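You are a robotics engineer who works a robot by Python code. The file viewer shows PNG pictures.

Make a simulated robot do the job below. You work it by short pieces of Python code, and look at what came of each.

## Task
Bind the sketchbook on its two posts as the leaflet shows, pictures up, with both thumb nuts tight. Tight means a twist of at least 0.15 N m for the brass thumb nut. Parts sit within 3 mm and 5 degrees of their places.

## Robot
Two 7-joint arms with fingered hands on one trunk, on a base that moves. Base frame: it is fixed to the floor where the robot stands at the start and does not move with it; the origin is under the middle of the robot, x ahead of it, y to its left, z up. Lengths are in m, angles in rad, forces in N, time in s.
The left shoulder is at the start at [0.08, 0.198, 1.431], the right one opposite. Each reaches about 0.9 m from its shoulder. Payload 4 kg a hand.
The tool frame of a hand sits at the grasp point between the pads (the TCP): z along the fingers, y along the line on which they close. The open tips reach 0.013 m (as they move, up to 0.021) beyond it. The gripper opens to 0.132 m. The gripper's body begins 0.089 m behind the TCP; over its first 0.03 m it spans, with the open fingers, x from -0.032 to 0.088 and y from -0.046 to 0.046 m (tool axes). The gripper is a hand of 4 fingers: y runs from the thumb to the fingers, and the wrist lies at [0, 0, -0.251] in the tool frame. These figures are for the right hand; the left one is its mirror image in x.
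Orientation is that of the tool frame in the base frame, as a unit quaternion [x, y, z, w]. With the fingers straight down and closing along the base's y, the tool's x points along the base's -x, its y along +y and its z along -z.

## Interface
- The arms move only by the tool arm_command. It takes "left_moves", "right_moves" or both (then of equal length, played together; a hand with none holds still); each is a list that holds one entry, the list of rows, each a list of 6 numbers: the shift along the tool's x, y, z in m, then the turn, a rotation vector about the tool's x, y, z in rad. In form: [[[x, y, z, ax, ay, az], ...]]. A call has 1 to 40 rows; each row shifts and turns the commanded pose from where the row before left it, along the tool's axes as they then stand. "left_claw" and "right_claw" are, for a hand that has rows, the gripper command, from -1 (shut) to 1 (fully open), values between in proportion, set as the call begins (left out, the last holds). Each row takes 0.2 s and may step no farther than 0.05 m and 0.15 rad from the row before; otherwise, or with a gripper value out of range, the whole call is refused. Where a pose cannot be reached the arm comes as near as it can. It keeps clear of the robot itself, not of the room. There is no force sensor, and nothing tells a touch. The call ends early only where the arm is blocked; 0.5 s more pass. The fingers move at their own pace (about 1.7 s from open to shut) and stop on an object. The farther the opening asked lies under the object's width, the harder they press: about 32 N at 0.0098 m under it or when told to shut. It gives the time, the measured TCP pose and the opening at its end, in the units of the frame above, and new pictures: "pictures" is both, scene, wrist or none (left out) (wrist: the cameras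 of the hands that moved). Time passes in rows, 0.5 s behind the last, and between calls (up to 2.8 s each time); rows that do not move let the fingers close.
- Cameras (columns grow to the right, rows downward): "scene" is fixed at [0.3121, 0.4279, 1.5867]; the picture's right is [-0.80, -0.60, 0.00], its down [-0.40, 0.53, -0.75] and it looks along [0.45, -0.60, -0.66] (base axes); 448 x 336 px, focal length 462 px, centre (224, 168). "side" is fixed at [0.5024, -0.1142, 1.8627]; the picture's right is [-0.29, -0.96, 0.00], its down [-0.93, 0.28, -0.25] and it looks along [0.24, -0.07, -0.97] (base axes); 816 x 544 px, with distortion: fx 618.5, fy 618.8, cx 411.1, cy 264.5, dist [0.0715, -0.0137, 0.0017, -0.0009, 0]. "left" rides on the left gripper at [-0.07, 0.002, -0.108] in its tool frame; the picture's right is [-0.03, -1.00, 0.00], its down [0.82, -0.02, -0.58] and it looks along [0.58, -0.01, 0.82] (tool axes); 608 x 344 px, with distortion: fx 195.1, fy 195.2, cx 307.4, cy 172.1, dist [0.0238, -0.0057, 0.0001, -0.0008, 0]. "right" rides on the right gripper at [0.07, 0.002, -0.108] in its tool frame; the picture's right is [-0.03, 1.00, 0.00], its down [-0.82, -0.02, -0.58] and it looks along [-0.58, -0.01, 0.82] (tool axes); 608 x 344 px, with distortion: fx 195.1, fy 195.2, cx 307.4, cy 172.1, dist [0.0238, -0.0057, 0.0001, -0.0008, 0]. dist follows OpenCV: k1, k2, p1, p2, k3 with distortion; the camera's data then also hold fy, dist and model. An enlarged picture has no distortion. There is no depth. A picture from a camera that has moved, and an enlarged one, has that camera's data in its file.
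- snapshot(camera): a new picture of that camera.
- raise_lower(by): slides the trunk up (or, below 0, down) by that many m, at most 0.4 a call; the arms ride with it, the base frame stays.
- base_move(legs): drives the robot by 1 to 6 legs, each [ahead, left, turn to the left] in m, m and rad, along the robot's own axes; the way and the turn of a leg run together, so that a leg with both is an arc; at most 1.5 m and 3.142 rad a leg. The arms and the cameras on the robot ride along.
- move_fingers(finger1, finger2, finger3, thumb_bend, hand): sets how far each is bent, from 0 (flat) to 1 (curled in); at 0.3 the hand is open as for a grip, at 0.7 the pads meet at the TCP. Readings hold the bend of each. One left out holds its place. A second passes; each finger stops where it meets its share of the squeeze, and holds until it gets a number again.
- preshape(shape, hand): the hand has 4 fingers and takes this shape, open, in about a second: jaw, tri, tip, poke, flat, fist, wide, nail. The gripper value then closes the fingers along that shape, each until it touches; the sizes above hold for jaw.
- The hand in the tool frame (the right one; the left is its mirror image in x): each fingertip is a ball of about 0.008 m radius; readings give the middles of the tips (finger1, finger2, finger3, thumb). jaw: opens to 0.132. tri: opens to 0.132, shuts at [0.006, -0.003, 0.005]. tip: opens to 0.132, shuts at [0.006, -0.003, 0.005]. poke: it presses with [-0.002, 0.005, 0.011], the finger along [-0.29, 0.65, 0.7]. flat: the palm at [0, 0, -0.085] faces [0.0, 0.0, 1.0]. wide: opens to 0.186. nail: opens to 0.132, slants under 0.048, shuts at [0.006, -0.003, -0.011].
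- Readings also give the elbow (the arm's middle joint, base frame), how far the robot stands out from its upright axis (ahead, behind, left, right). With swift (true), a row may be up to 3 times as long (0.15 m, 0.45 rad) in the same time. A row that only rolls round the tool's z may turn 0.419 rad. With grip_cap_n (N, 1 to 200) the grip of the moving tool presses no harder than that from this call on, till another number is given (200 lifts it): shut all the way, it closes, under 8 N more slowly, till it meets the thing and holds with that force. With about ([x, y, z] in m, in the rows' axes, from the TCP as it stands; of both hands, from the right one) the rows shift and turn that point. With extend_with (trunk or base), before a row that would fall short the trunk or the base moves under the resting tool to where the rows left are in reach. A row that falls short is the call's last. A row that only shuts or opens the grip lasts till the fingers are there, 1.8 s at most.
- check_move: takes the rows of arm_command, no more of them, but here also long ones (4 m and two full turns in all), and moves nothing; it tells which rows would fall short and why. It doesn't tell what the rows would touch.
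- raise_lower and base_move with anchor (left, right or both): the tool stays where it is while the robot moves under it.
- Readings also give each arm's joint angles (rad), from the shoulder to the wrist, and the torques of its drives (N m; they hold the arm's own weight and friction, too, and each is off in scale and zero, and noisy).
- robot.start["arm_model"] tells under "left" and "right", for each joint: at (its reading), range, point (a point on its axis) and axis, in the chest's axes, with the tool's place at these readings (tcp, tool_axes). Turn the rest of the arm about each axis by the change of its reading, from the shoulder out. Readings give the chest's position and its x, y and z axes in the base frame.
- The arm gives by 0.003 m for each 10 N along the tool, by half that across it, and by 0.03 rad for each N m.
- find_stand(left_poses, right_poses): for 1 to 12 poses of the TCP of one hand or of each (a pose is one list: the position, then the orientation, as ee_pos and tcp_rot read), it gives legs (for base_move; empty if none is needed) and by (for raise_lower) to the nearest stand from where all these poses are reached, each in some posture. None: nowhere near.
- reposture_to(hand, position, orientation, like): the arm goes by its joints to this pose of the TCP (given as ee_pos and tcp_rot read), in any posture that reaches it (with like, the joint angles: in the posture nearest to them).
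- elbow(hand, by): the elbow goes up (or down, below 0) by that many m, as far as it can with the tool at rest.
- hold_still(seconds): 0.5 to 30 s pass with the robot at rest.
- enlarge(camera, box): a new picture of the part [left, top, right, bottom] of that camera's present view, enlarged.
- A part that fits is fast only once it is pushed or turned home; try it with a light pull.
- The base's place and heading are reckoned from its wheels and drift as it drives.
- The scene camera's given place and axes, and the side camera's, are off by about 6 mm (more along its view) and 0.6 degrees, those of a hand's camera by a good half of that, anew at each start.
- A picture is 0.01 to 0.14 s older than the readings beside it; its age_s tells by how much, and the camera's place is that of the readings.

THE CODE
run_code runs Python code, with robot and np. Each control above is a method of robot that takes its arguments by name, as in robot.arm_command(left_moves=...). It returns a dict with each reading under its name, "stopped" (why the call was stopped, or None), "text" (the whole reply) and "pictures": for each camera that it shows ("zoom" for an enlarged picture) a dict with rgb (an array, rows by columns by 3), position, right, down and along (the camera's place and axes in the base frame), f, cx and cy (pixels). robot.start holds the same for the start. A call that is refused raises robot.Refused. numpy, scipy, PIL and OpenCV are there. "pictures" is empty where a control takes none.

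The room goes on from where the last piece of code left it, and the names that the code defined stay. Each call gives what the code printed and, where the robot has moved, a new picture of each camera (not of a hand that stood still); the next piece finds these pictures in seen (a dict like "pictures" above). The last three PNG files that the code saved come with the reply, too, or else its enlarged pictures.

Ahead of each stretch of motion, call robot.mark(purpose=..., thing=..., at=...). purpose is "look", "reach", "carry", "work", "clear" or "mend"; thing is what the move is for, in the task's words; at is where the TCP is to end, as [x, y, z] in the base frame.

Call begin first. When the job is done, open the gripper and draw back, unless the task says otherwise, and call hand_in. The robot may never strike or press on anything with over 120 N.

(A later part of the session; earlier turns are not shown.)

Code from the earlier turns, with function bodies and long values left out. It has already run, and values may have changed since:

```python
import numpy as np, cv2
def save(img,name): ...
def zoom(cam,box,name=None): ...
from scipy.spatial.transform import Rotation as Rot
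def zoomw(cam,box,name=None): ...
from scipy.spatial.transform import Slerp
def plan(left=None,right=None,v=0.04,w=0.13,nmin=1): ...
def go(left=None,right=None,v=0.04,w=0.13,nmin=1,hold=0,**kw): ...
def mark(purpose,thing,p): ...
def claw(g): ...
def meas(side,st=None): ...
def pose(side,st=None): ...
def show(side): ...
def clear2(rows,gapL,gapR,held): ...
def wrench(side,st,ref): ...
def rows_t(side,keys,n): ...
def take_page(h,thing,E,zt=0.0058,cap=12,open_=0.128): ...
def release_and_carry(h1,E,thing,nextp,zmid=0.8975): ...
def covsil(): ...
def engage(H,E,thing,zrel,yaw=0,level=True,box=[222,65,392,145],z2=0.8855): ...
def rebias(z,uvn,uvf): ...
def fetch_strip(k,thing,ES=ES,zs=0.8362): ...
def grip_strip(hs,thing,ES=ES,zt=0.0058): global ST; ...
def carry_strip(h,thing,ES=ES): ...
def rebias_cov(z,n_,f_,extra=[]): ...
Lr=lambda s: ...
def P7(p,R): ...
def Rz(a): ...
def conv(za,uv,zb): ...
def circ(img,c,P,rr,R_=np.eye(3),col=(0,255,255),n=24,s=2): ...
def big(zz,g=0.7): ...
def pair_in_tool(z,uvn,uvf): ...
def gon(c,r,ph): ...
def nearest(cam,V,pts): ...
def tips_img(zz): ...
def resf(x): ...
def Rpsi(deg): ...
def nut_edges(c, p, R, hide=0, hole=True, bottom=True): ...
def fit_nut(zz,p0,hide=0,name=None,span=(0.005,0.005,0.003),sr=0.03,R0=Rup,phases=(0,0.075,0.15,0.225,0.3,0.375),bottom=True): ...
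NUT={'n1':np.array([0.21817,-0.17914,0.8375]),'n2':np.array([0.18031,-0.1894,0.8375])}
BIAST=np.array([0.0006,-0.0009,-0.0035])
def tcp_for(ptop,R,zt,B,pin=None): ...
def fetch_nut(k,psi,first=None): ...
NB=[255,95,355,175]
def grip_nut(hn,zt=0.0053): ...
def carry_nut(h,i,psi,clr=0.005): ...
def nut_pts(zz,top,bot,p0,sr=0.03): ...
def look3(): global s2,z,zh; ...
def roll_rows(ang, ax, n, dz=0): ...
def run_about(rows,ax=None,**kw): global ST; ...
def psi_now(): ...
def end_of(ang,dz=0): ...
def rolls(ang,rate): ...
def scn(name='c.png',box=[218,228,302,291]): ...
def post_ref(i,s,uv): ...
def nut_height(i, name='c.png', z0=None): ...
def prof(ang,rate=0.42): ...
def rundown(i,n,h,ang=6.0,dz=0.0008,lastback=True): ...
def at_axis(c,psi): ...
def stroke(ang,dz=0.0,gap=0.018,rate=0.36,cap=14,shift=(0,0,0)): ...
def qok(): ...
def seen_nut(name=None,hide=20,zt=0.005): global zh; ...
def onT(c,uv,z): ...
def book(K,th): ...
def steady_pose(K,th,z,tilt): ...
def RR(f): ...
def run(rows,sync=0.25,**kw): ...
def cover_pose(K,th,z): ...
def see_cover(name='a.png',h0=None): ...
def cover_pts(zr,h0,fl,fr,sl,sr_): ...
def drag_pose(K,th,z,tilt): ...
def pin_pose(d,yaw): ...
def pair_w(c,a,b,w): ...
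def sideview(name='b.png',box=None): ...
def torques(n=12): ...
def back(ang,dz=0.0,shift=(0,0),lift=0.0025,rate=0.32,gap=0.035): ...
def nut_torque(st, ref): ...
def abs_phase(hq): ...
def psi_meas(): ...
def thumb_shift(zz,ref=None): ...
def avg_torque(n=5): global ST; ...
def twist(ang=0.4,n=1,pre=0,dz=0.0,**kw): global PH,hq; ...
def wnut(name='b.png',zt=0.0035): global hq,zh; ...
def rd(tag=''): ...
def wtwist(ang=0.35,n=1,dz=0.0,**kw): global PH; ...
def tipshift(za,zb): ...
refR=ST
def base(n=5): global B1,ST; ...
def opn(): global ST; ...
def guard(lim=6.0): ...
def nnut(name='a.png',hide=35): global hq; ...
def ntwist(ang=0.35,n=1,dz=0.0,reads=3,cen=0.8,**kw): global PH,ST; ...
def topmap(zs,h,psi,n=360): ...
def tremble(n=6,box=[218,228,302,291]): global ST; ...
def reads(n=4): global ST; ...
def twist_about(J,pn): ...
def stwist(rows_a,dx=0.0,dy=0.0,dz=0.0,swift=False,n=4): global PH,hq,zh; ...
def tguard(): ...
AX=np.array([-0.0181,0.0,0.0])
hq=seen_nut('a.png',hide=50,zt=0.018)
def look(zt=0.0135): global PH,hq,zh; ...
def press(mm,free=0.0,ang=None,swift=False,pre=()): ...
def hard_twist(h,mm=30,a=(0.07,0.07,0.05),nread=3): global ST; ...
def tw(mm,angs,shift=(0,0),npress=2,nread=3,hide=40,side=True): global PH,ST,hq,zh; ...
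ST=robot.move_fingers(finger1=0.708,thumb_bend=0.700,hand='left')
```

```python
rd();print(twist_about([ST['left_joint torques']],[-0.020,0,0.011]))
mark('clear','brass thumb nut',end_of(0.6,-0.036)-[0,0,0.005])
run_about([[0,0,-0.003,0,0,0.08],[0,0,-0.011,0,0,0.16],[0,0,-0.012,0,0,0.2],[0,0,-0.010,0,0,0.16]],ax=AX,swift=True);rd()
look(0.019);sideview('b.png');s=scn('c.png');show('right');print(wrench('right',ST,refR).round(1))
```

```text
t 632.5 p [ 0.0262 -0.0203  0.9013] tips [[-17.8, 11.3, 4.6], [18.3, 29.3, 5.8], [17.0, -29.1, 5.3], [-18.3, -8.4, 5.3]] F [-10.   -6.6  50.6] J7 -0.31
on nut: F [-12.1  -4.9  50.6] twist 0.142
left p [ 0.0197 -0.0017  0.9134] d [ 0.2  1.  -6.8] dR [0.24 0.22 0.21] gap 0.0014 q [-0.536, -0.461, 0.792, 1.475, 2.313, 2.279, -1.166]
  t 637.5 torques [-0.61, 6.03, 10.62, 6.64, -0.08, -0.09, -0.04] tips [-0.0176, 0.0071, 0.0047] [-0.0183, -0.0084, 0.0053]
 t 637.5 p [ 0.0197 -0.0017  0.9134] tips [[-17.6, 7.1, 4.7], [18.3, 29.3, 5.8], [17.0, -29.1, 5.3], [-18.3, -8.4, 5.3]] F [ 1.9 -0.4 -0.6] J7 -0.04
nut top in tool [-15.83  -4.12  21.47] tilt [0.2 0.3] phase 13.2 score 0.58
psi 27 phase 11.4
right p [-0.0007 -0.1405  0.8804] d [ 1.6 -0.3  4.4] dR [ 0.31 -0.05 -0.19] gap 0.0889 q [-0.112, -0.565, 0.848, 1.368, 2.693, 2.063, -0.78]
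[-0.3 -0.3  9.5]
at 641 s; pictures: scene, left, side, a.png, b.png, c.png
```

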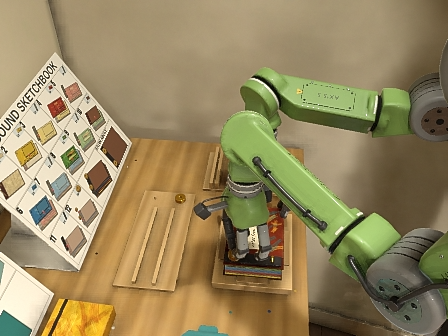

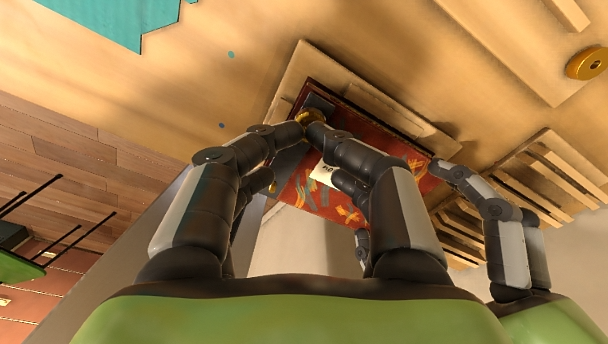

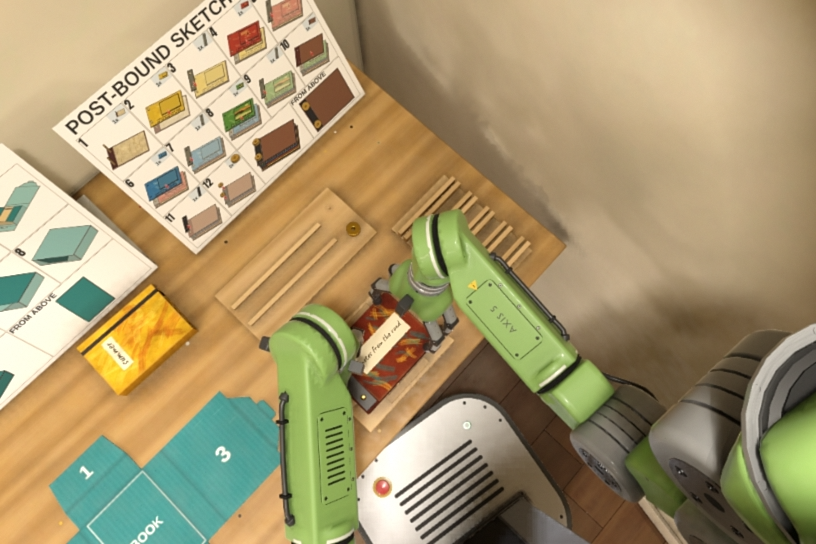

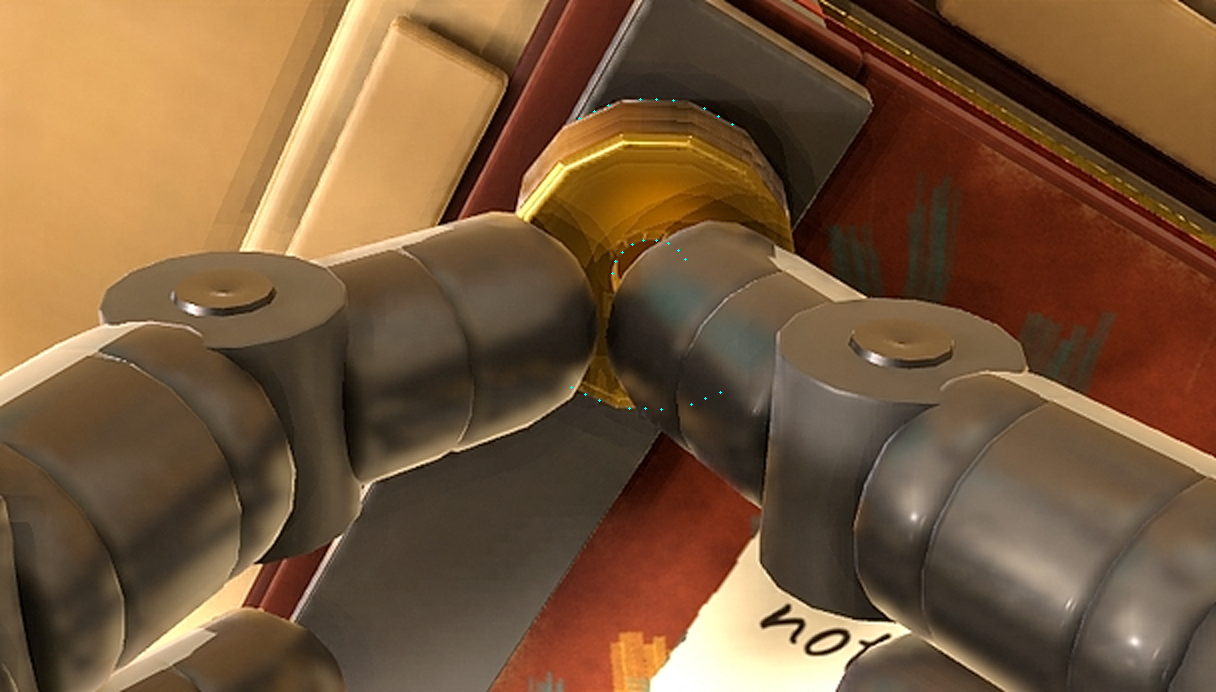

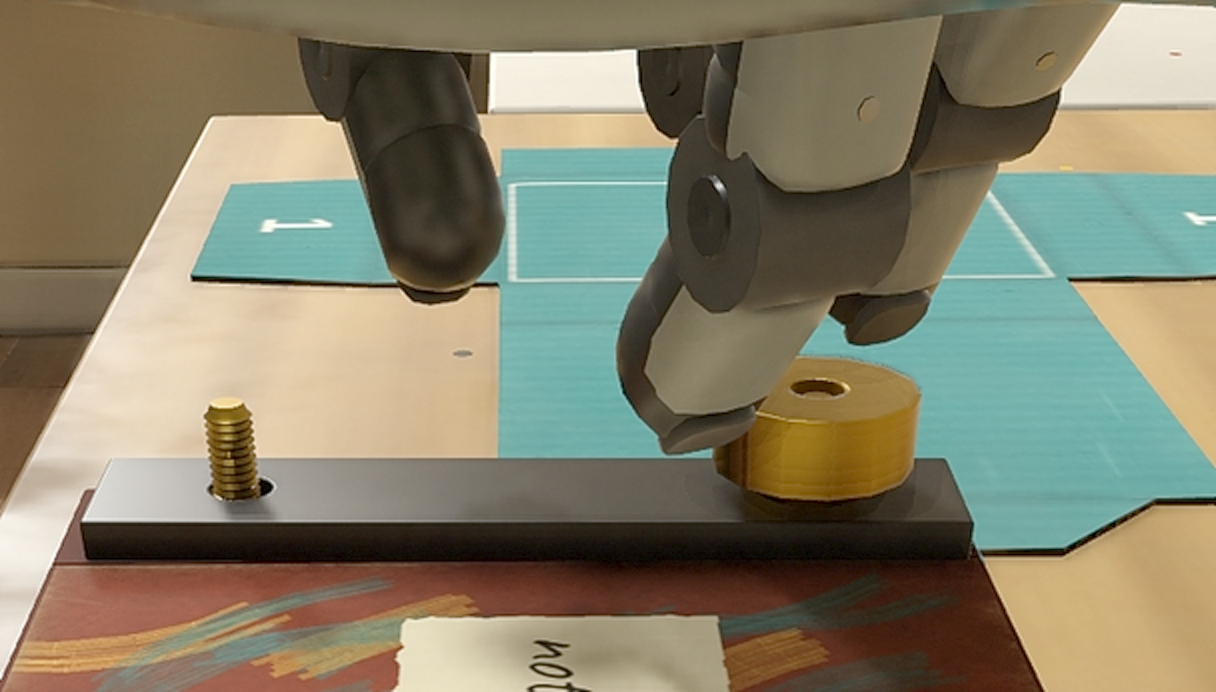

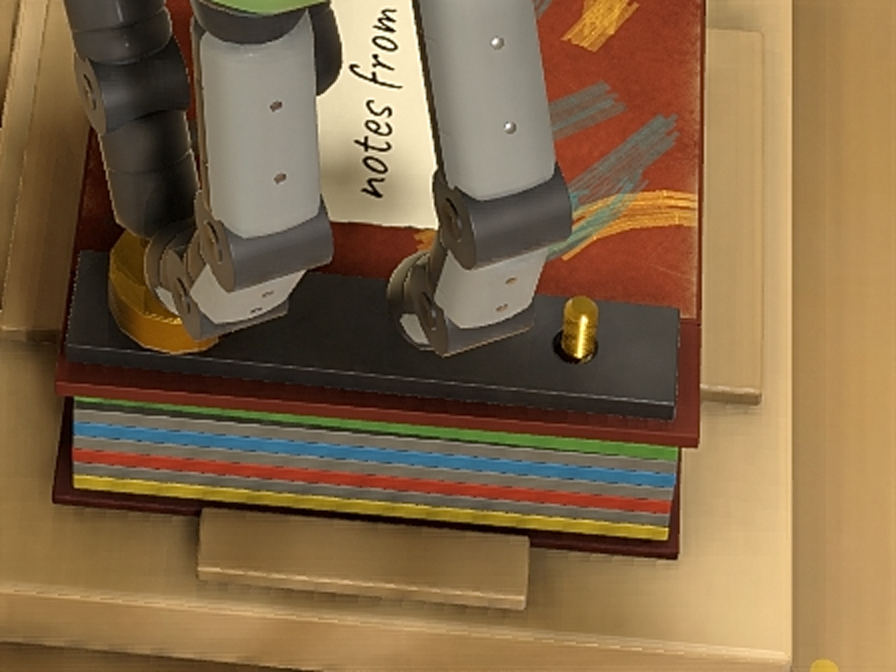

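```python
p,R=pose('left');off=meas('left')[0]-p
for psi in (0,30,60,90,120,150,185):
    res=[]
    for dz in (0.0,0.03,0.06,0.09):
        Rg=Rpsi(psi);t=tcp_for(NUT['n2'],Rg,0.0053,BIAST)+[0,0,dz]
        Rm=Slerp([0,1],Rot.from_matrix([R,Rg]))
        rows=plan(left=[([*(p+0.5*(t-p))[:2],0.94],Rm(0.5).as_matrix()),([*t[:2],max(t[2],0.93)+0.001],Rg),(t,Rg)],w=0.145)['left']
        r=robot.check_move(left_moves=[rows]);res.append('ok' if 'every row is in reach' in r['text'] else 'X')
    print(psi,res,r['text'][:200].replace('\n',' '))
```

```text
0 ['ok', 'ok', 'ok', 'ok'] every row is in reach left fingertips at the last pose, as now bent (base frame): [[0.841, -0.104, 0.926], [0.799, -0.105, 0.925], [0.829, -0.155, 0.926], [0.849, -0.118, 0.926]]
30 ['X', 'ok', 'ok', 'ok'] every row is in reach left fingertips at the last pose, as now bent (base frame): [[0.838, -0.107, 0.926], [0.802, -0.128, 0.925], [0.853, -0.157, 0.926], [0.852, -0.115, 0.926]]
60 ['X', 'ok', 'ok', 'ok'] every row is in reach left fingertips at the last pose, as now bent (base frame): [[0.837, -0.111, 0.926], [0.817, -0.147, 0.925], [0.875, -0.147, 0.926], [0.853, -0.111, 0.926]]
90 ['X', 'X', 'ok', 'ok'] every row is in reach left fingertips at the last pose, as now bent (base frame): [[0.838, -0.115, 0.926], [0.838, -0.157, 0.925], [0.888, -0.127, 0.926], [0.852, -0.107, 0.926]]
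120 ['X', 'X', 'ok', 'ok'] every row is in reach left fingertips at the last pose, as now bent (base frame): [[0.841, -0.118, 0.926], [0.862, -0.154, 0.925], [0.891, -0.104, 0.926], [0.849, -0.104, 0.926]]
150 ['X', 'X', 'ok', 'ok'] every row is in reach left fingertips at the last pose, as now bent (base frame): [[0.845, -0.119, 0.927], [0.881, -0.14, 0.926], [0.881, -0.082, 0.927], [0.845, -0.103, 0.927]]
185 ['X', 'ok', 'ok', 'ok'] every row is in reach left fingertips at the last pose, as now bent (base frame): [[0.85, -0.118, 0.925], [0.891, -0.114, 0.924], [0.858, -0.067, 0.925], [0.841, -0.105, 0.925]]
at 650 s; pictures: scene, side
```

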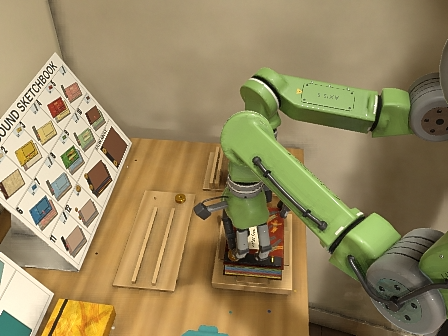

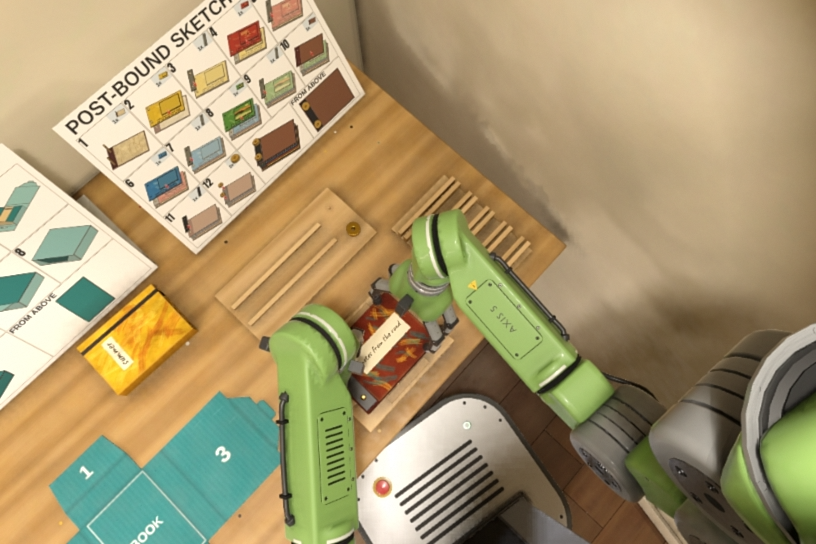

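```python
p,R=pose('left');print(p,meas('left')[0]-p)
for psi in (0,-10,-25):
    Rg=Rpsi(psi);t=tcp_for(NUT['n2'],Rg,0.0265,BIAST)
    Rm=Slerp([0,1],Rot.from_matrix([R,Rg]))
    wp=[([0.06,-0.01,0.926],Rm(0.25).as_matrix()),([0.135,-0.07,0.918],Rm(0.6).as_matrix()),([t[0]-0.003,t[1]+0.015,0.893],Rm(0.95).as_matrix()),(t,Rg,0.018)]
    rows=plan(left=wp,w=0.145);clear2(rows,0.04,0.088,None);res=[]
    for dz in (0.024,0.03,0.036,0.042):
        r=robot.check_move(left_moves=[plan(left=wp+[(t-[0,0,dz],Rg)])['left']]);res.append('ok' if 'every row is in reach' in r['text'] else 'X')
    print(psi,t.round(4),len(rows['left']),res)
z=zoom('side',[320,195,390,265]);save(big(z,0.7),'a.png')
```

```text
[ 0.0195 -0.0027  0.9202] [ 0.0002  0.001  -0.0068]
hand-hand 0.040 left-rack 0.020 right-rack 0.007 right-wall 0.202
 posts [0.044 0.06  0.074 0.088 0.1   0.113 0.127 0.141 0.148 0.156 0.158 0.16  0.161 0.162] 0.017593082638722564
0 [ 0.1617 -0.1885  0.8675] 10 ['ok', 'ok', 'X', 'X']
hand-hand 0.041 left-rack 0.014 right-rack 0.007 right-wall 0.202
 posts [0.043 0.059 0.073 0.088 0.1   0.113 0.127 0.142 0.149 0.157 0.159 0.161 0.162 0.163] 0.017593082638722564
-10 [ 0.162  -0.1854  0.8675] 10 ['ok', 'ok', 'ok', 'X']
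hand-hand 0.041 left-rack 0.009 right-rack 0.007 right-wall 0.202
 posts [0.053 0.069 0.082 0.096 0.108 0.121 0.135 0.149 0.156 0.163 0.165 0.167 0.168 0.169] 0.017593082638722564
-25 [ 0.1634 -0.1809  0.8675] 11 ['ok', 'ok', 'ok', 'ok']
at 656 s; pictures: scene, side, a.png
```

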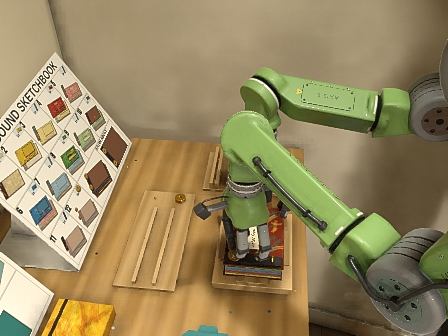

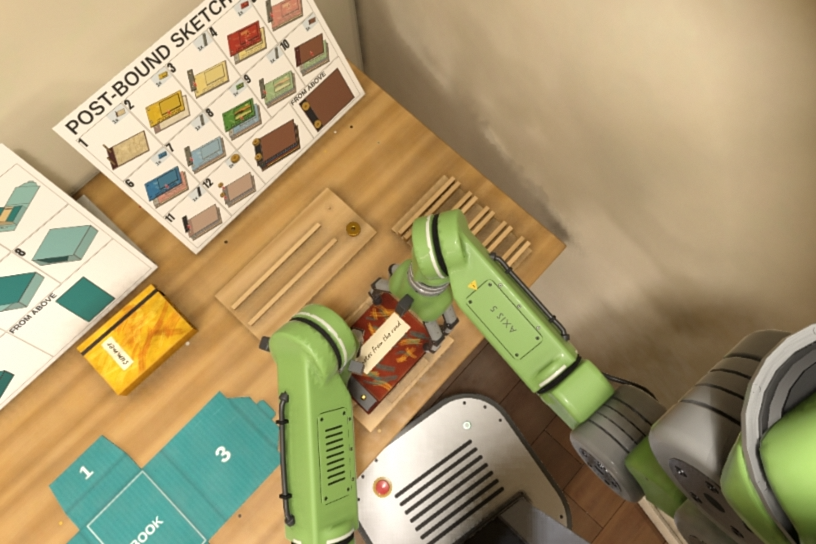

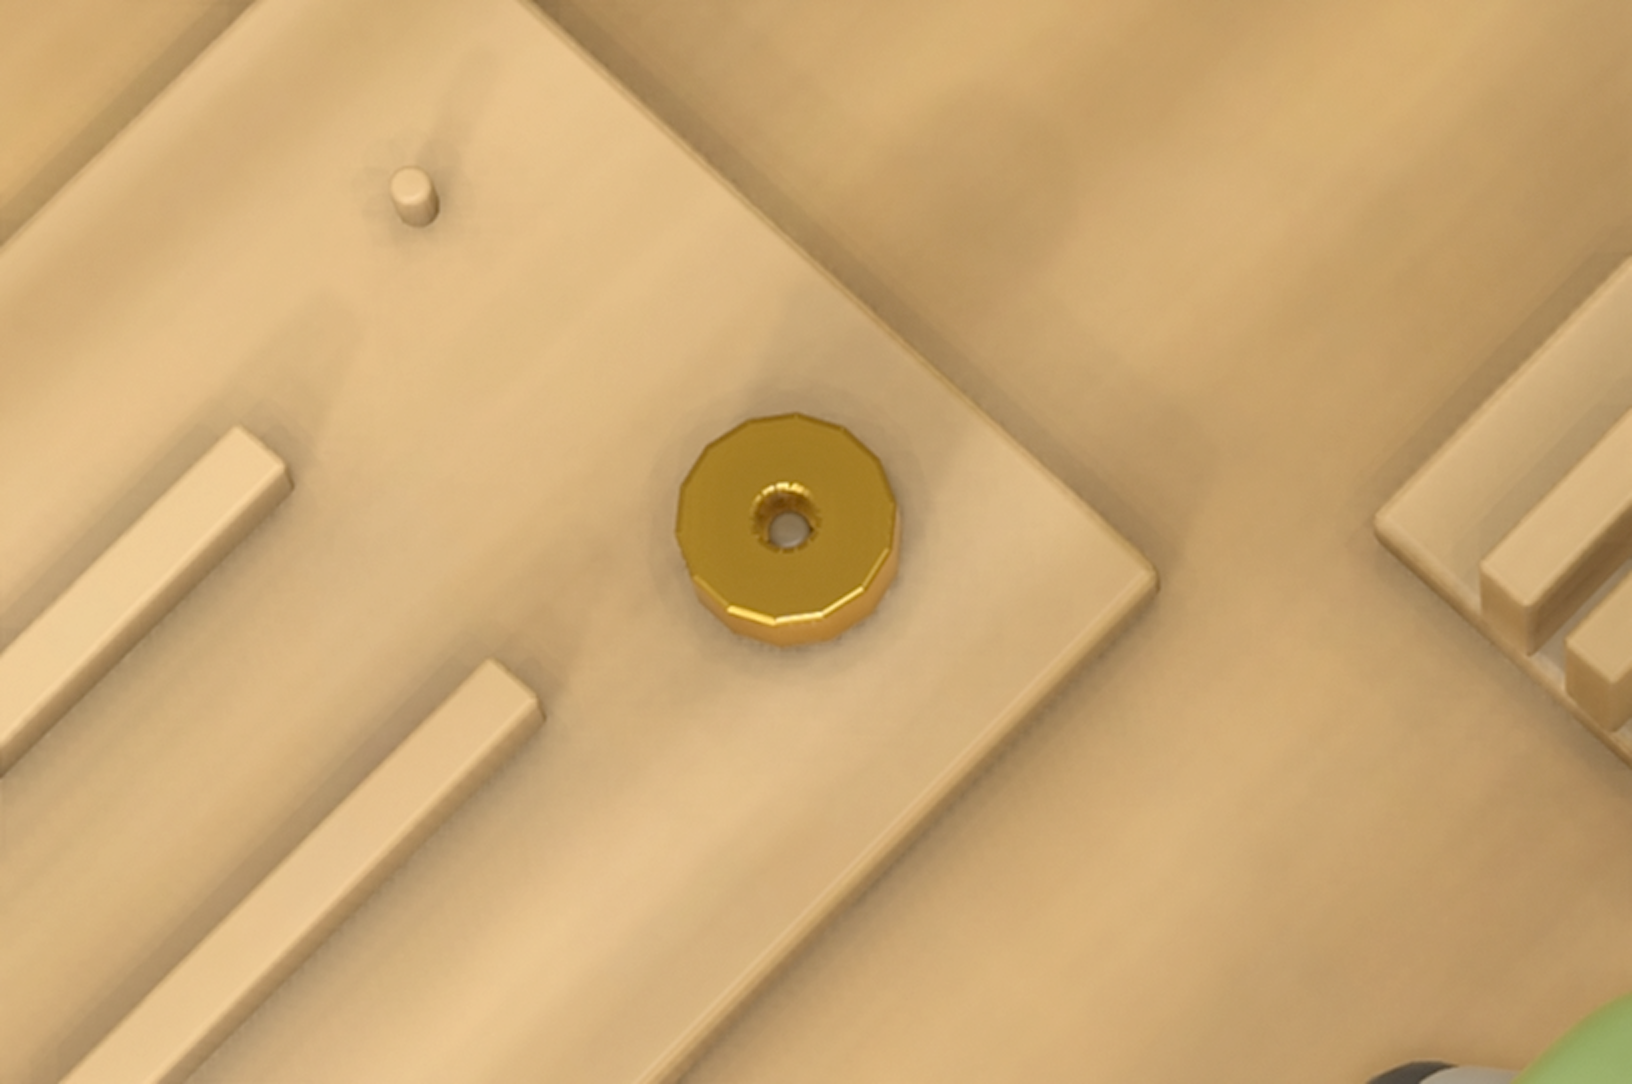

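```python
p,R=pose('left');psi=-35
Rg=Rpsi(psi);t=tcp_for(NUT['n2'],Rg,0.024,BIAST)+[0,0,0.003]
Rm=Slerp([0,1],Rot.from_matrix([R,Rg]))
wp=[([0.06,-0.01,0.926],Rm(0.2).as_matrix()),([0.135,-0.07,0.918],Rm(0.6).as_matrix()),([t[0]-0.003,t[1]+0.015,0.893],Rm(0.95).as_matrix()),(t,Rg,0.015)]
rows=plan(left=wp,w=0.14);clear2(rows,0.04,0.088,None)
r=robot.check_move(left_moves=[plan(left=wp+[(t-[0,0,0.032],Rg)])['left']]);print(len(rows['left']),r['text'][:40])
if 'every row is in reach' in r['text']:
    mark('reach','brass thumb nut',t-[0,0,0.026])
    ST=robot.move_fingers(finger1=0.597,thumb_bend=0.597,finger2=0.68,finger3=0.68,hand='left')
    run(rows,sync=0);print(ST['left_fingertips'],ST['chest position']);show('right')
    zz=zoomw('left',[255,85,355,175]);p,R=meas('left')
    hn=fit_nut(zz,R.T@(NUT['n2']-p),name='a.png')
```

```text
hand-hand 0.040 left-rack 0.013 right-rack 0.007 right-wall 0.202
 posts [0.07  0.083 0.094 0.107 0.12  0.133 0.147 0.162 0.165 0.169 0.171 0.174 0.174 0.175] 0.017593082638722564
12 every row is in reach
left fingertips at
left p [ 0.1653 -0.1771  0.8634] d [ 0.4  1.1 -4.6] dR [0.03 0.25 0.23] gap 0.0378 q [-0.586, 0.635, 0.232, 0.503, 2.653, 1.641, -1.869]
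[[-0.0178, 0.0266, 0.0052], [0.0179, 0.0112, 0.0052], [0.0187, -0.0119, 0.0051], [-0.0184, -0.0257, 0.005]] [0.2892, -0.1744, 1.4261]
right p [-0.0001 -0.1417  0.8807] d [ 2.2 -1.5  4.7] dR [ 0.05 -0.05 -0.29] gap 0.0883 q [-0.113, -0.588, 0.89, 1.339, 2.702, 2.046, -0.775]
nut top in tool [-18.55  -0.91  24.69] tilt [-0.6  0.2] phase 16.8 score 0.69
at 665 s; pictures: scene, left, side, a.png
```

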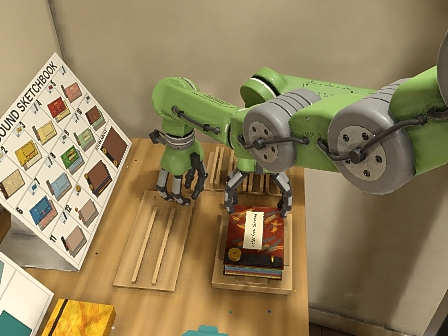

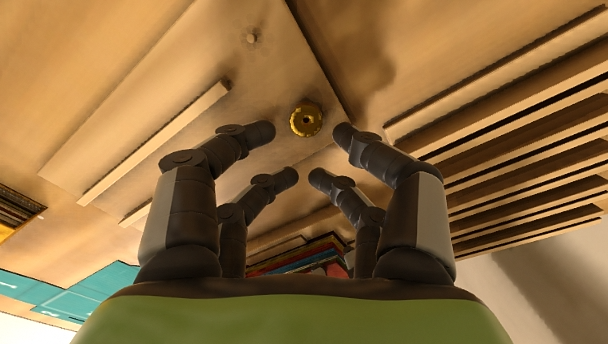

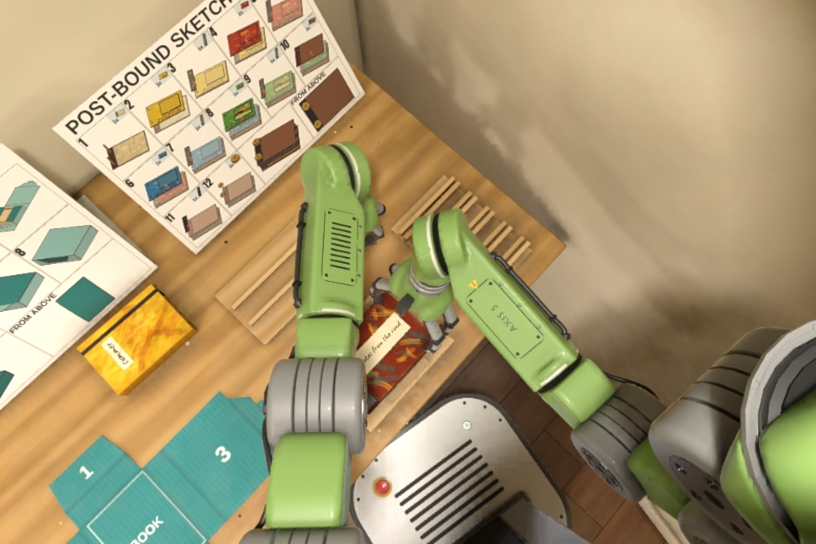

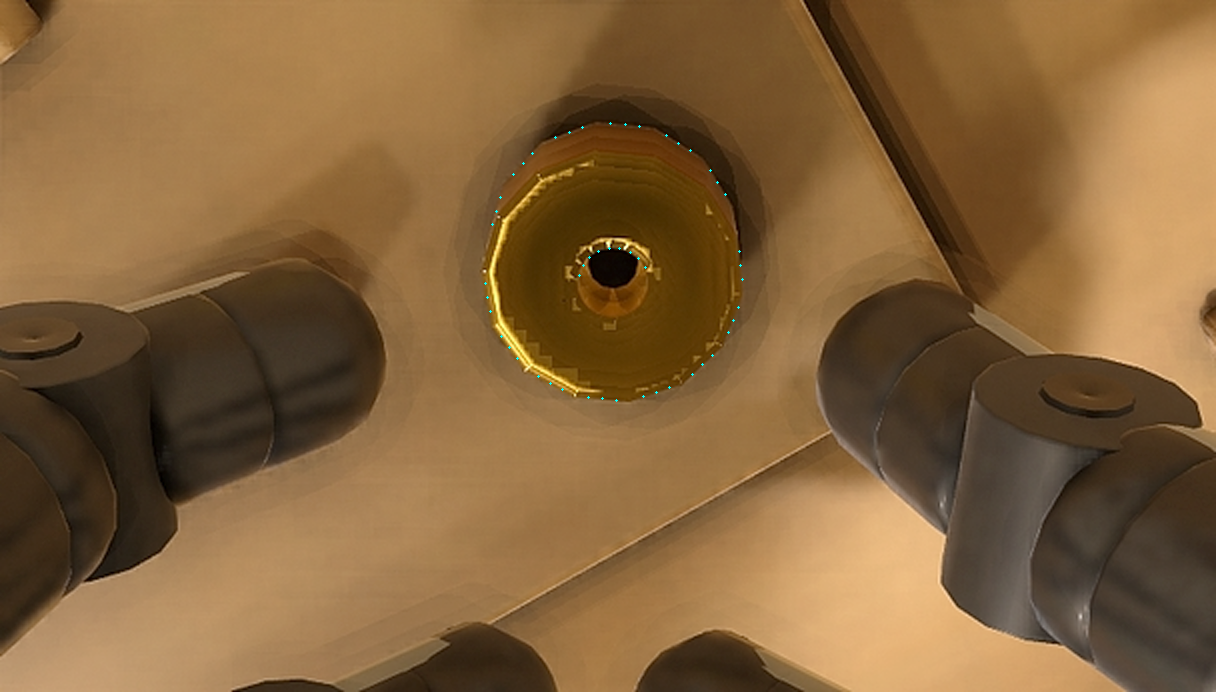

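```python
p,R=pose('left');t=p+R@(hn[0]-np.array([-0.0183,-0.0002,0.0038]));ref=ST
mark('reach','brass thumb nut',t-[0,0,0.0046]);go(left=[(t,R)],v=0.010,sync=0);print('force',wrench('left',ST,ref).round(1))
zz=zoomw('left',NB);h=fit_nut(zz,[-0.018,0,0.004],name='a.png',span=(0.003,0.003,0.003),hide=15);print(ST['left_fingertips'])
```

```text
left p [ 0.1648 -0.1768  0.8428] d [ 0.   2.1 -4.3] dR [0.06 0.1  0.23] gap 0.0376 q [-0.586, 0.742, 0.099, 0.428, 2.704, 1.51, -1.815]
force [ 0.4 -0.3  2. ]
nut top in tool [-18.42  -1.43   2.89] tilt [-0.3  0.4] phase 16.7 score 0.88
[[-0.0178, 0.0266, 0.0052], [0.0179, 0.0112, 0.0052], [0.0187, -0.0119, 0.0051], [-0.0184, -0.0257, 0.005]]
at 667 s; pictures: scene, left, side, a.png
```

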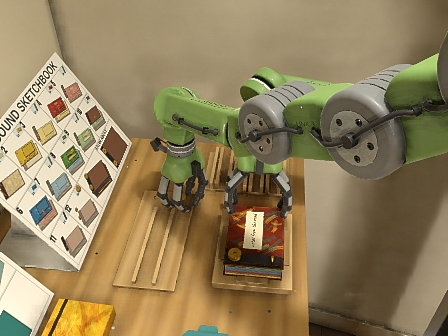

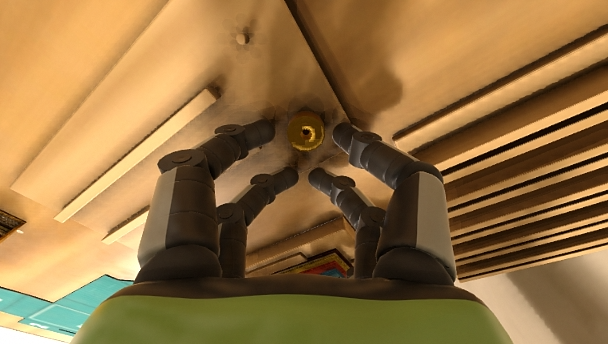

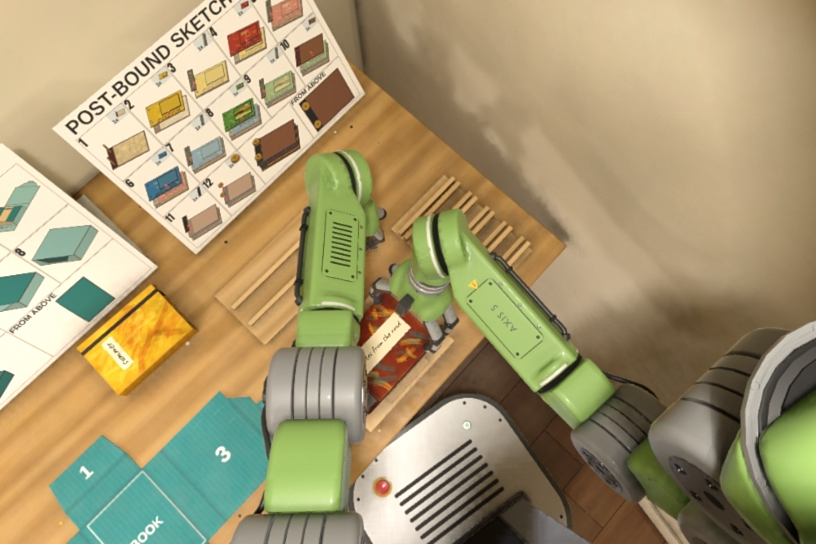

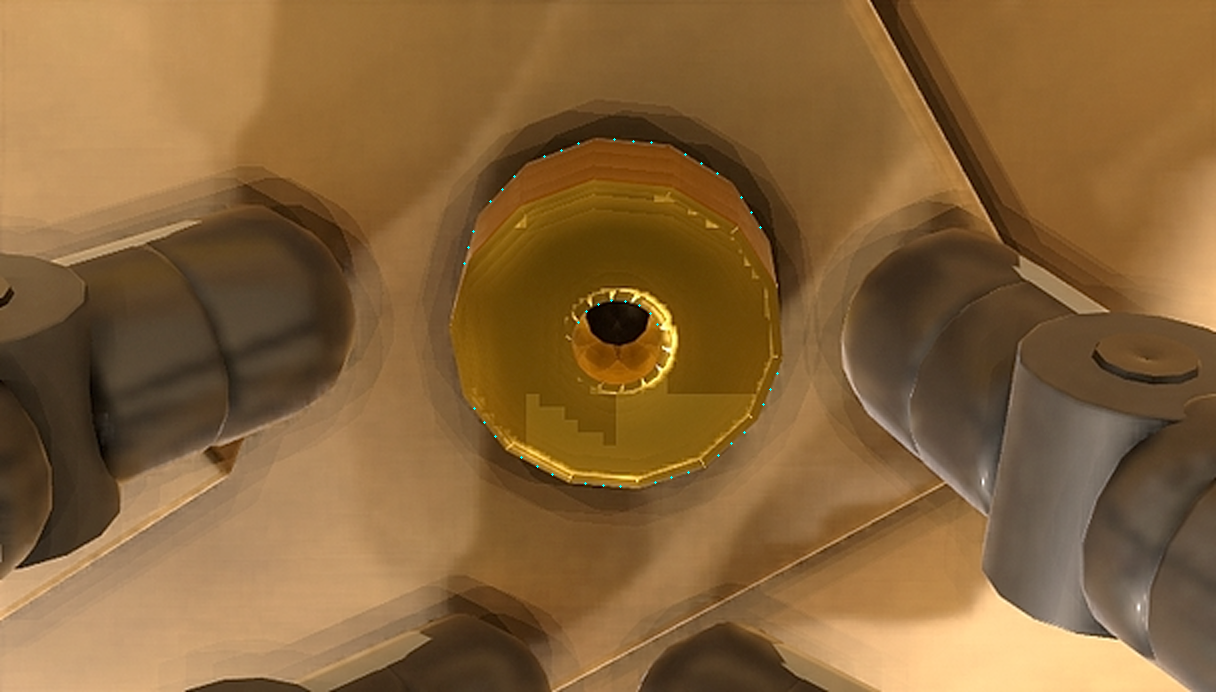

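```python
mark('reach','brass thumb nut',meas('left')[0])
ST=robot.move_fingers(finger1=0.663,thumb_bend=0.663,hand='left');print(ST['left_fingertips'],ST['left_bend'])
zz=zoomw('left',NB);h=fit_nut(zz,h[0],name='b.png',span=(0.002,0.002,0.002),hide=35,sr=0.08)
f=np.array(ST['left_fingertips']);w=(f[0][1]-f[3][1])/2;print(w)
if 0.015<w<0.021 and h[0][2]<0.005 and abs(h[0][0]+0.0183)<0.002:
    p,R=pose('left');mark('carry','brass thumb nut',meas('left')[0]+[0,0,0.02])
    run({'left':[[0,-0.0005,-0.003,0,0,0],[0,0,-0.005,0,0,0],[0,0,-0.006,0,0,0],[0,0,-0.007,0,0,0]]},sync=0);print(ST['left_fingertips'])
    zz=zoomw('left',NB);h=fit_nut(zz,h[0],name='a.png',span=(0.003,0.003,0.003),hide=35,sr=0.08)
```

```text
[[-0.0174, 0.0184, 0.0062], [0.0179, 0.0112, 0.0052], [0.0187, -0.0119, 0.0051], [-0.0179, -0.0176, 0.0065]] [0.64, 0.68, 0.68, 0.65]
nut top in tool [-18.46   0.26   3.7 ] tilt [-0.   0.6] phase 1.4 score 0.87
0.018000000000000002
left p [ 0.1638 -0.1783  0.8628] d [-0.7  1.  -5.3] dR [0.16 0.03 0.11] gap 0.0145 q [-0.59, 0.644, 0.223, 0.497, 2.653, 1.63, -1.862]
[[-0.0179, 0.015, 0.0054], [0.0179, 0.0112, 0.0052], [0.0187, -0.0119, 0.0051], [-0.0176, -0.0154, 0.0049]]
nut top in tool [-21.04   0.3    3.89] tilt [-0.7  0.4] phase 1.9 score 0.28
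at 671 s; pictures: scene, left, side, b.png, a.png
```

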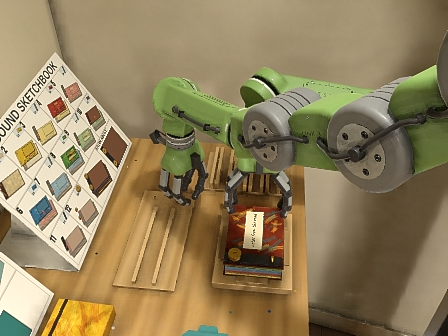

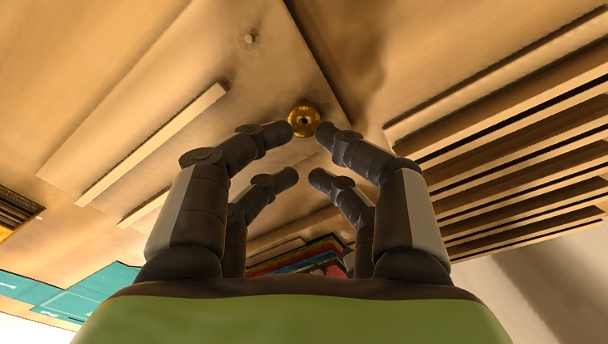

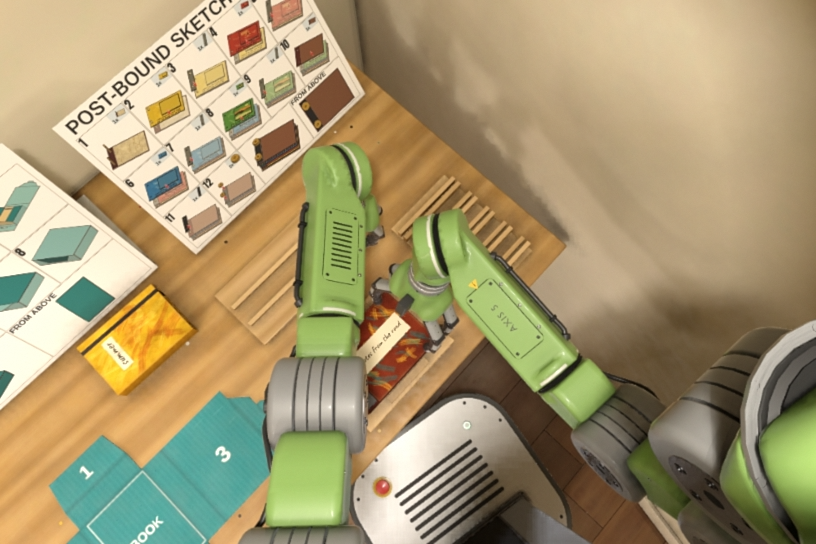

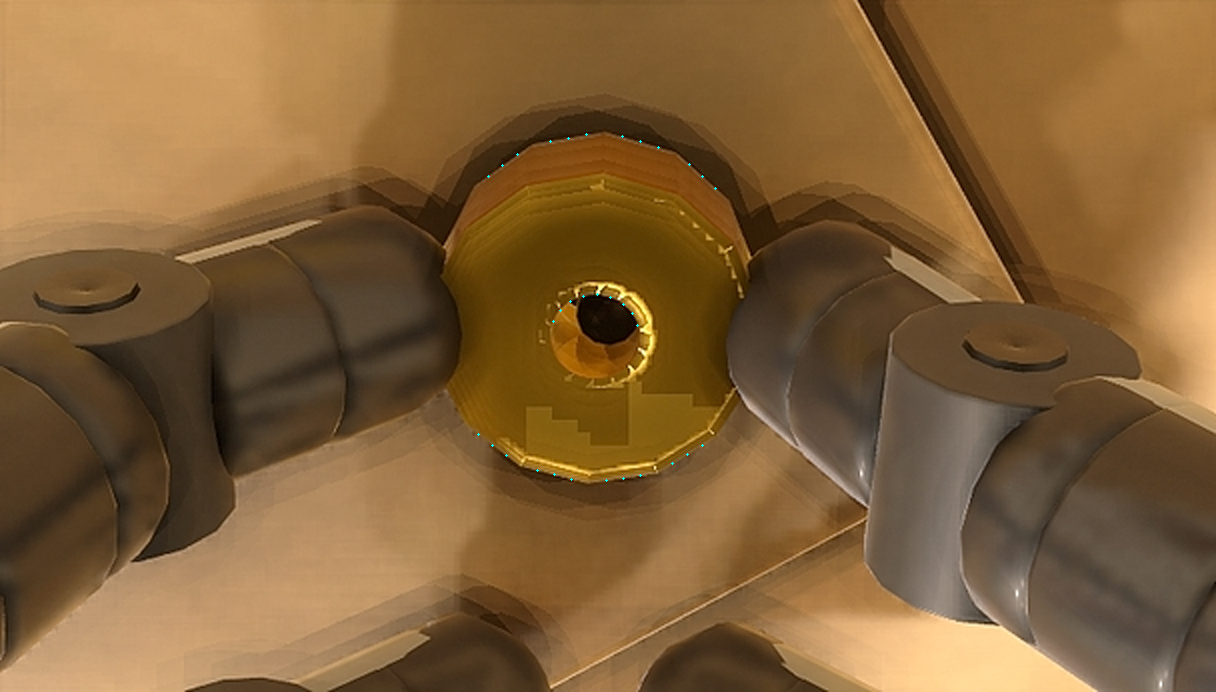

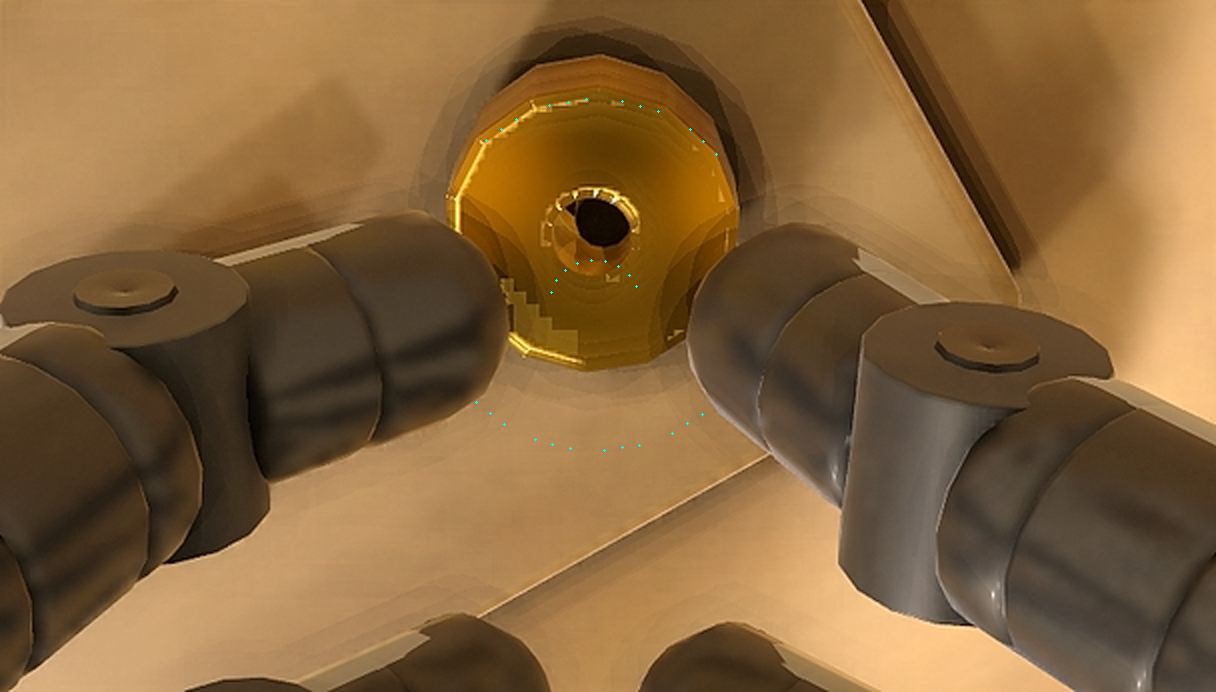

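```python
mark('mend','brass thumb nut',meas('left')[0])
run({'left':[[0.]*6]},sync=0,left_claw=claw(0.035),grip_cap_n=14);print(ST['left_shape'],ST['left_fingertips'],ST['left_bend'])
zz=zoomw('left',[255,85,355,175]);p,R=meas('left')
hn=fit_nut(zz,[-0.0185,0.0008,0.024],name='a.png')
```

```text
left p [ 0.1643 -0.1783  0.8631] d [-0.2  1.  -5. ] dR [0.16 0.03 0.23] gap 0.0326 q [-0.59, 0.646, 0.223, 0.496, 2.653, 1.632, -1.862]
nail [[-0.0183, 0.0238, -0.0112], [0.0177, 0.0245, -0.0119], [0.018, -0.024, -0.0113], [-0.0182, -0.0253, -0.0108]] [0.65, 0.66, 0.65, 0.49]
nut top in tool [-17.89   1.35  26.03] tilt [3.  0.3] phase 0.8 score 0.70
at 674 s; pictures: scene, left, side, a.png
```

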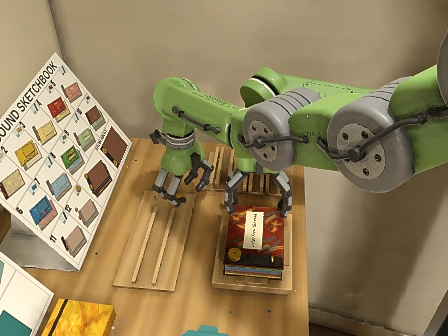

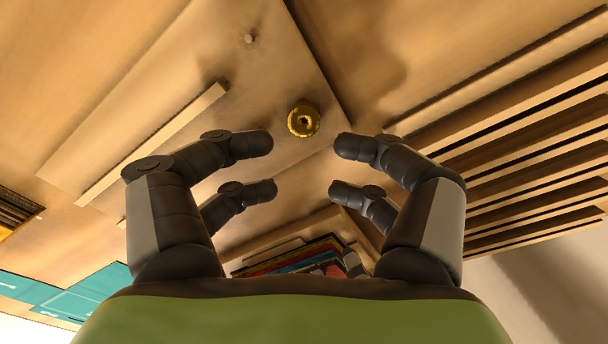

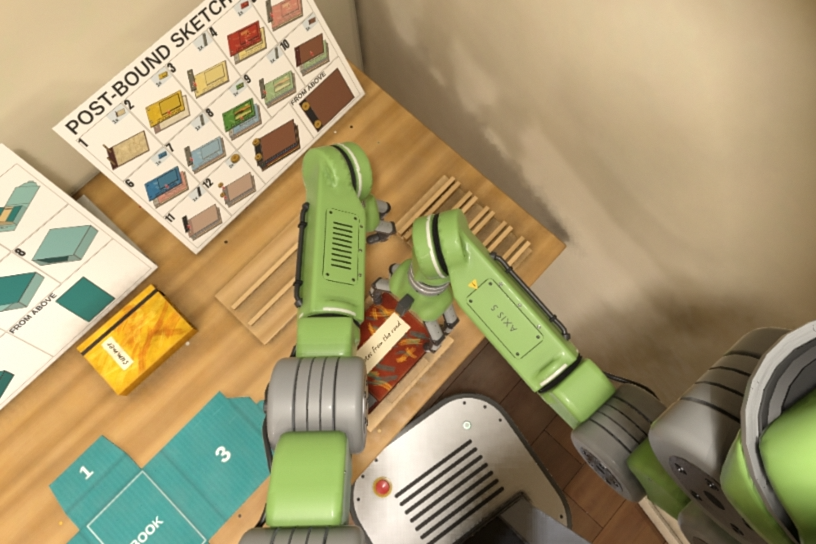

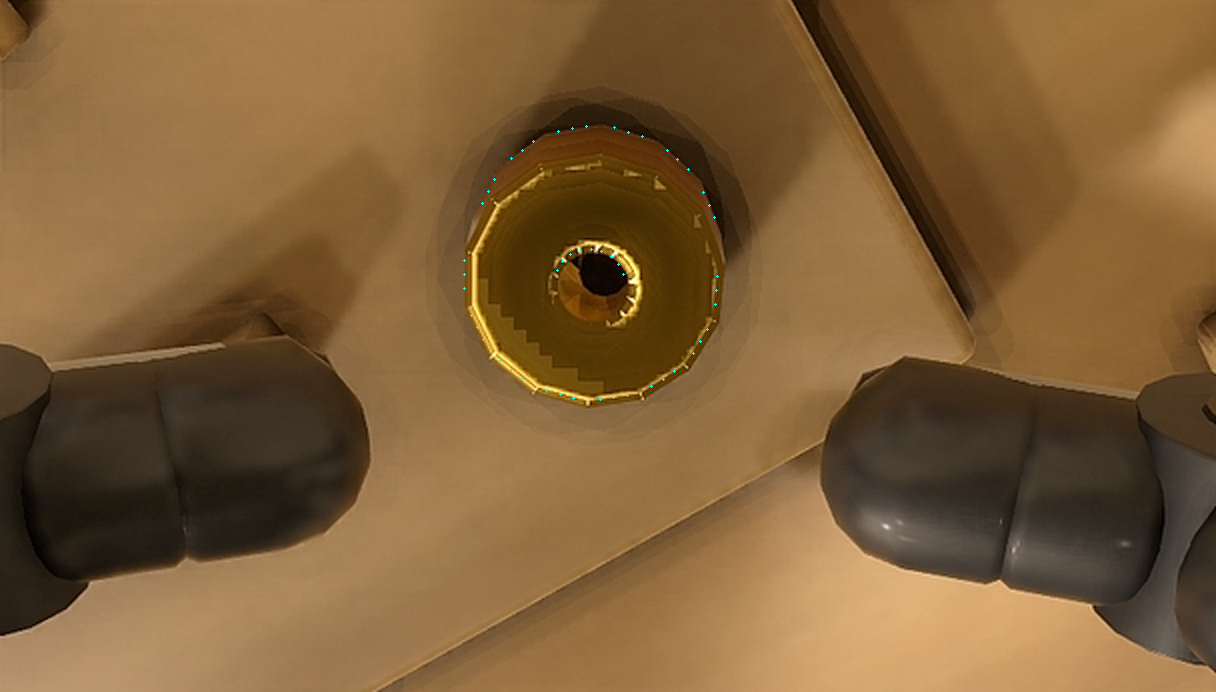

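```python
mark('mend','brass thumb nut',meas('left')[0])
ST=robot.preshape(shape='jaw',hand='left');print(ST['left_shape'],ST['left_fingertips'],ST['stopped'])
p,R=pose('left');t=p+R@np.array([0.0,-0.0006,0.0207]);ref=ST
mark('reach','brass thumb nut',t-[0,0,0.0046])
run({'left':[[0.]*6]*6+[[0,-0.0002,0.003,0,0,0],[0,-0.0002,0.006,0,0,0],[0,-0.0002,0.006,0,0,0],[0,0,0.004,0,0,0],[0,0,0.0015,0,0,0]]},sync=0,left_claw=claw(0.035),grip_cap_n=14);print('force',wrench('left',ST,ref).round(1),ST['left_fingertips'])
zz=zoomw('left',NB);h=fit_nut(zz,[-0.018,0,0.004],name='a.png',span=(0.003,0.003,0.003),hide=15)
```

```text
jaw [[-0.0178, 0.073, 0.0064], [0.0183, 0.0731, 0.0054], [0.0177, -0.073, 0.0065], [-0.0182, -0.072, 0.0059]] None
left p [ 0.1655 -0.1793  0.8425] d [ 1.3  0.5 -5.1] dR [0.16 0.03 0.23] gap 0.0342 q [-0.59, 0.759, 0.086, 0.417, 2.705, 1.501, -1.808]
force [0.1 1.  2.1] [[-0.0187, 0.0249, 0.0049], [0.0184, 0.0252, 0.0048], [0.0178, -0.0249, 0.0052], [-0.0188, -0.0244, 0.0049]]
nut top in tool [-17.33   1.35   3.13] tilt [-0.3  0.1] phase 1.7 score 0.92
at 680 s; pictures: scene, left, side, a.png
```

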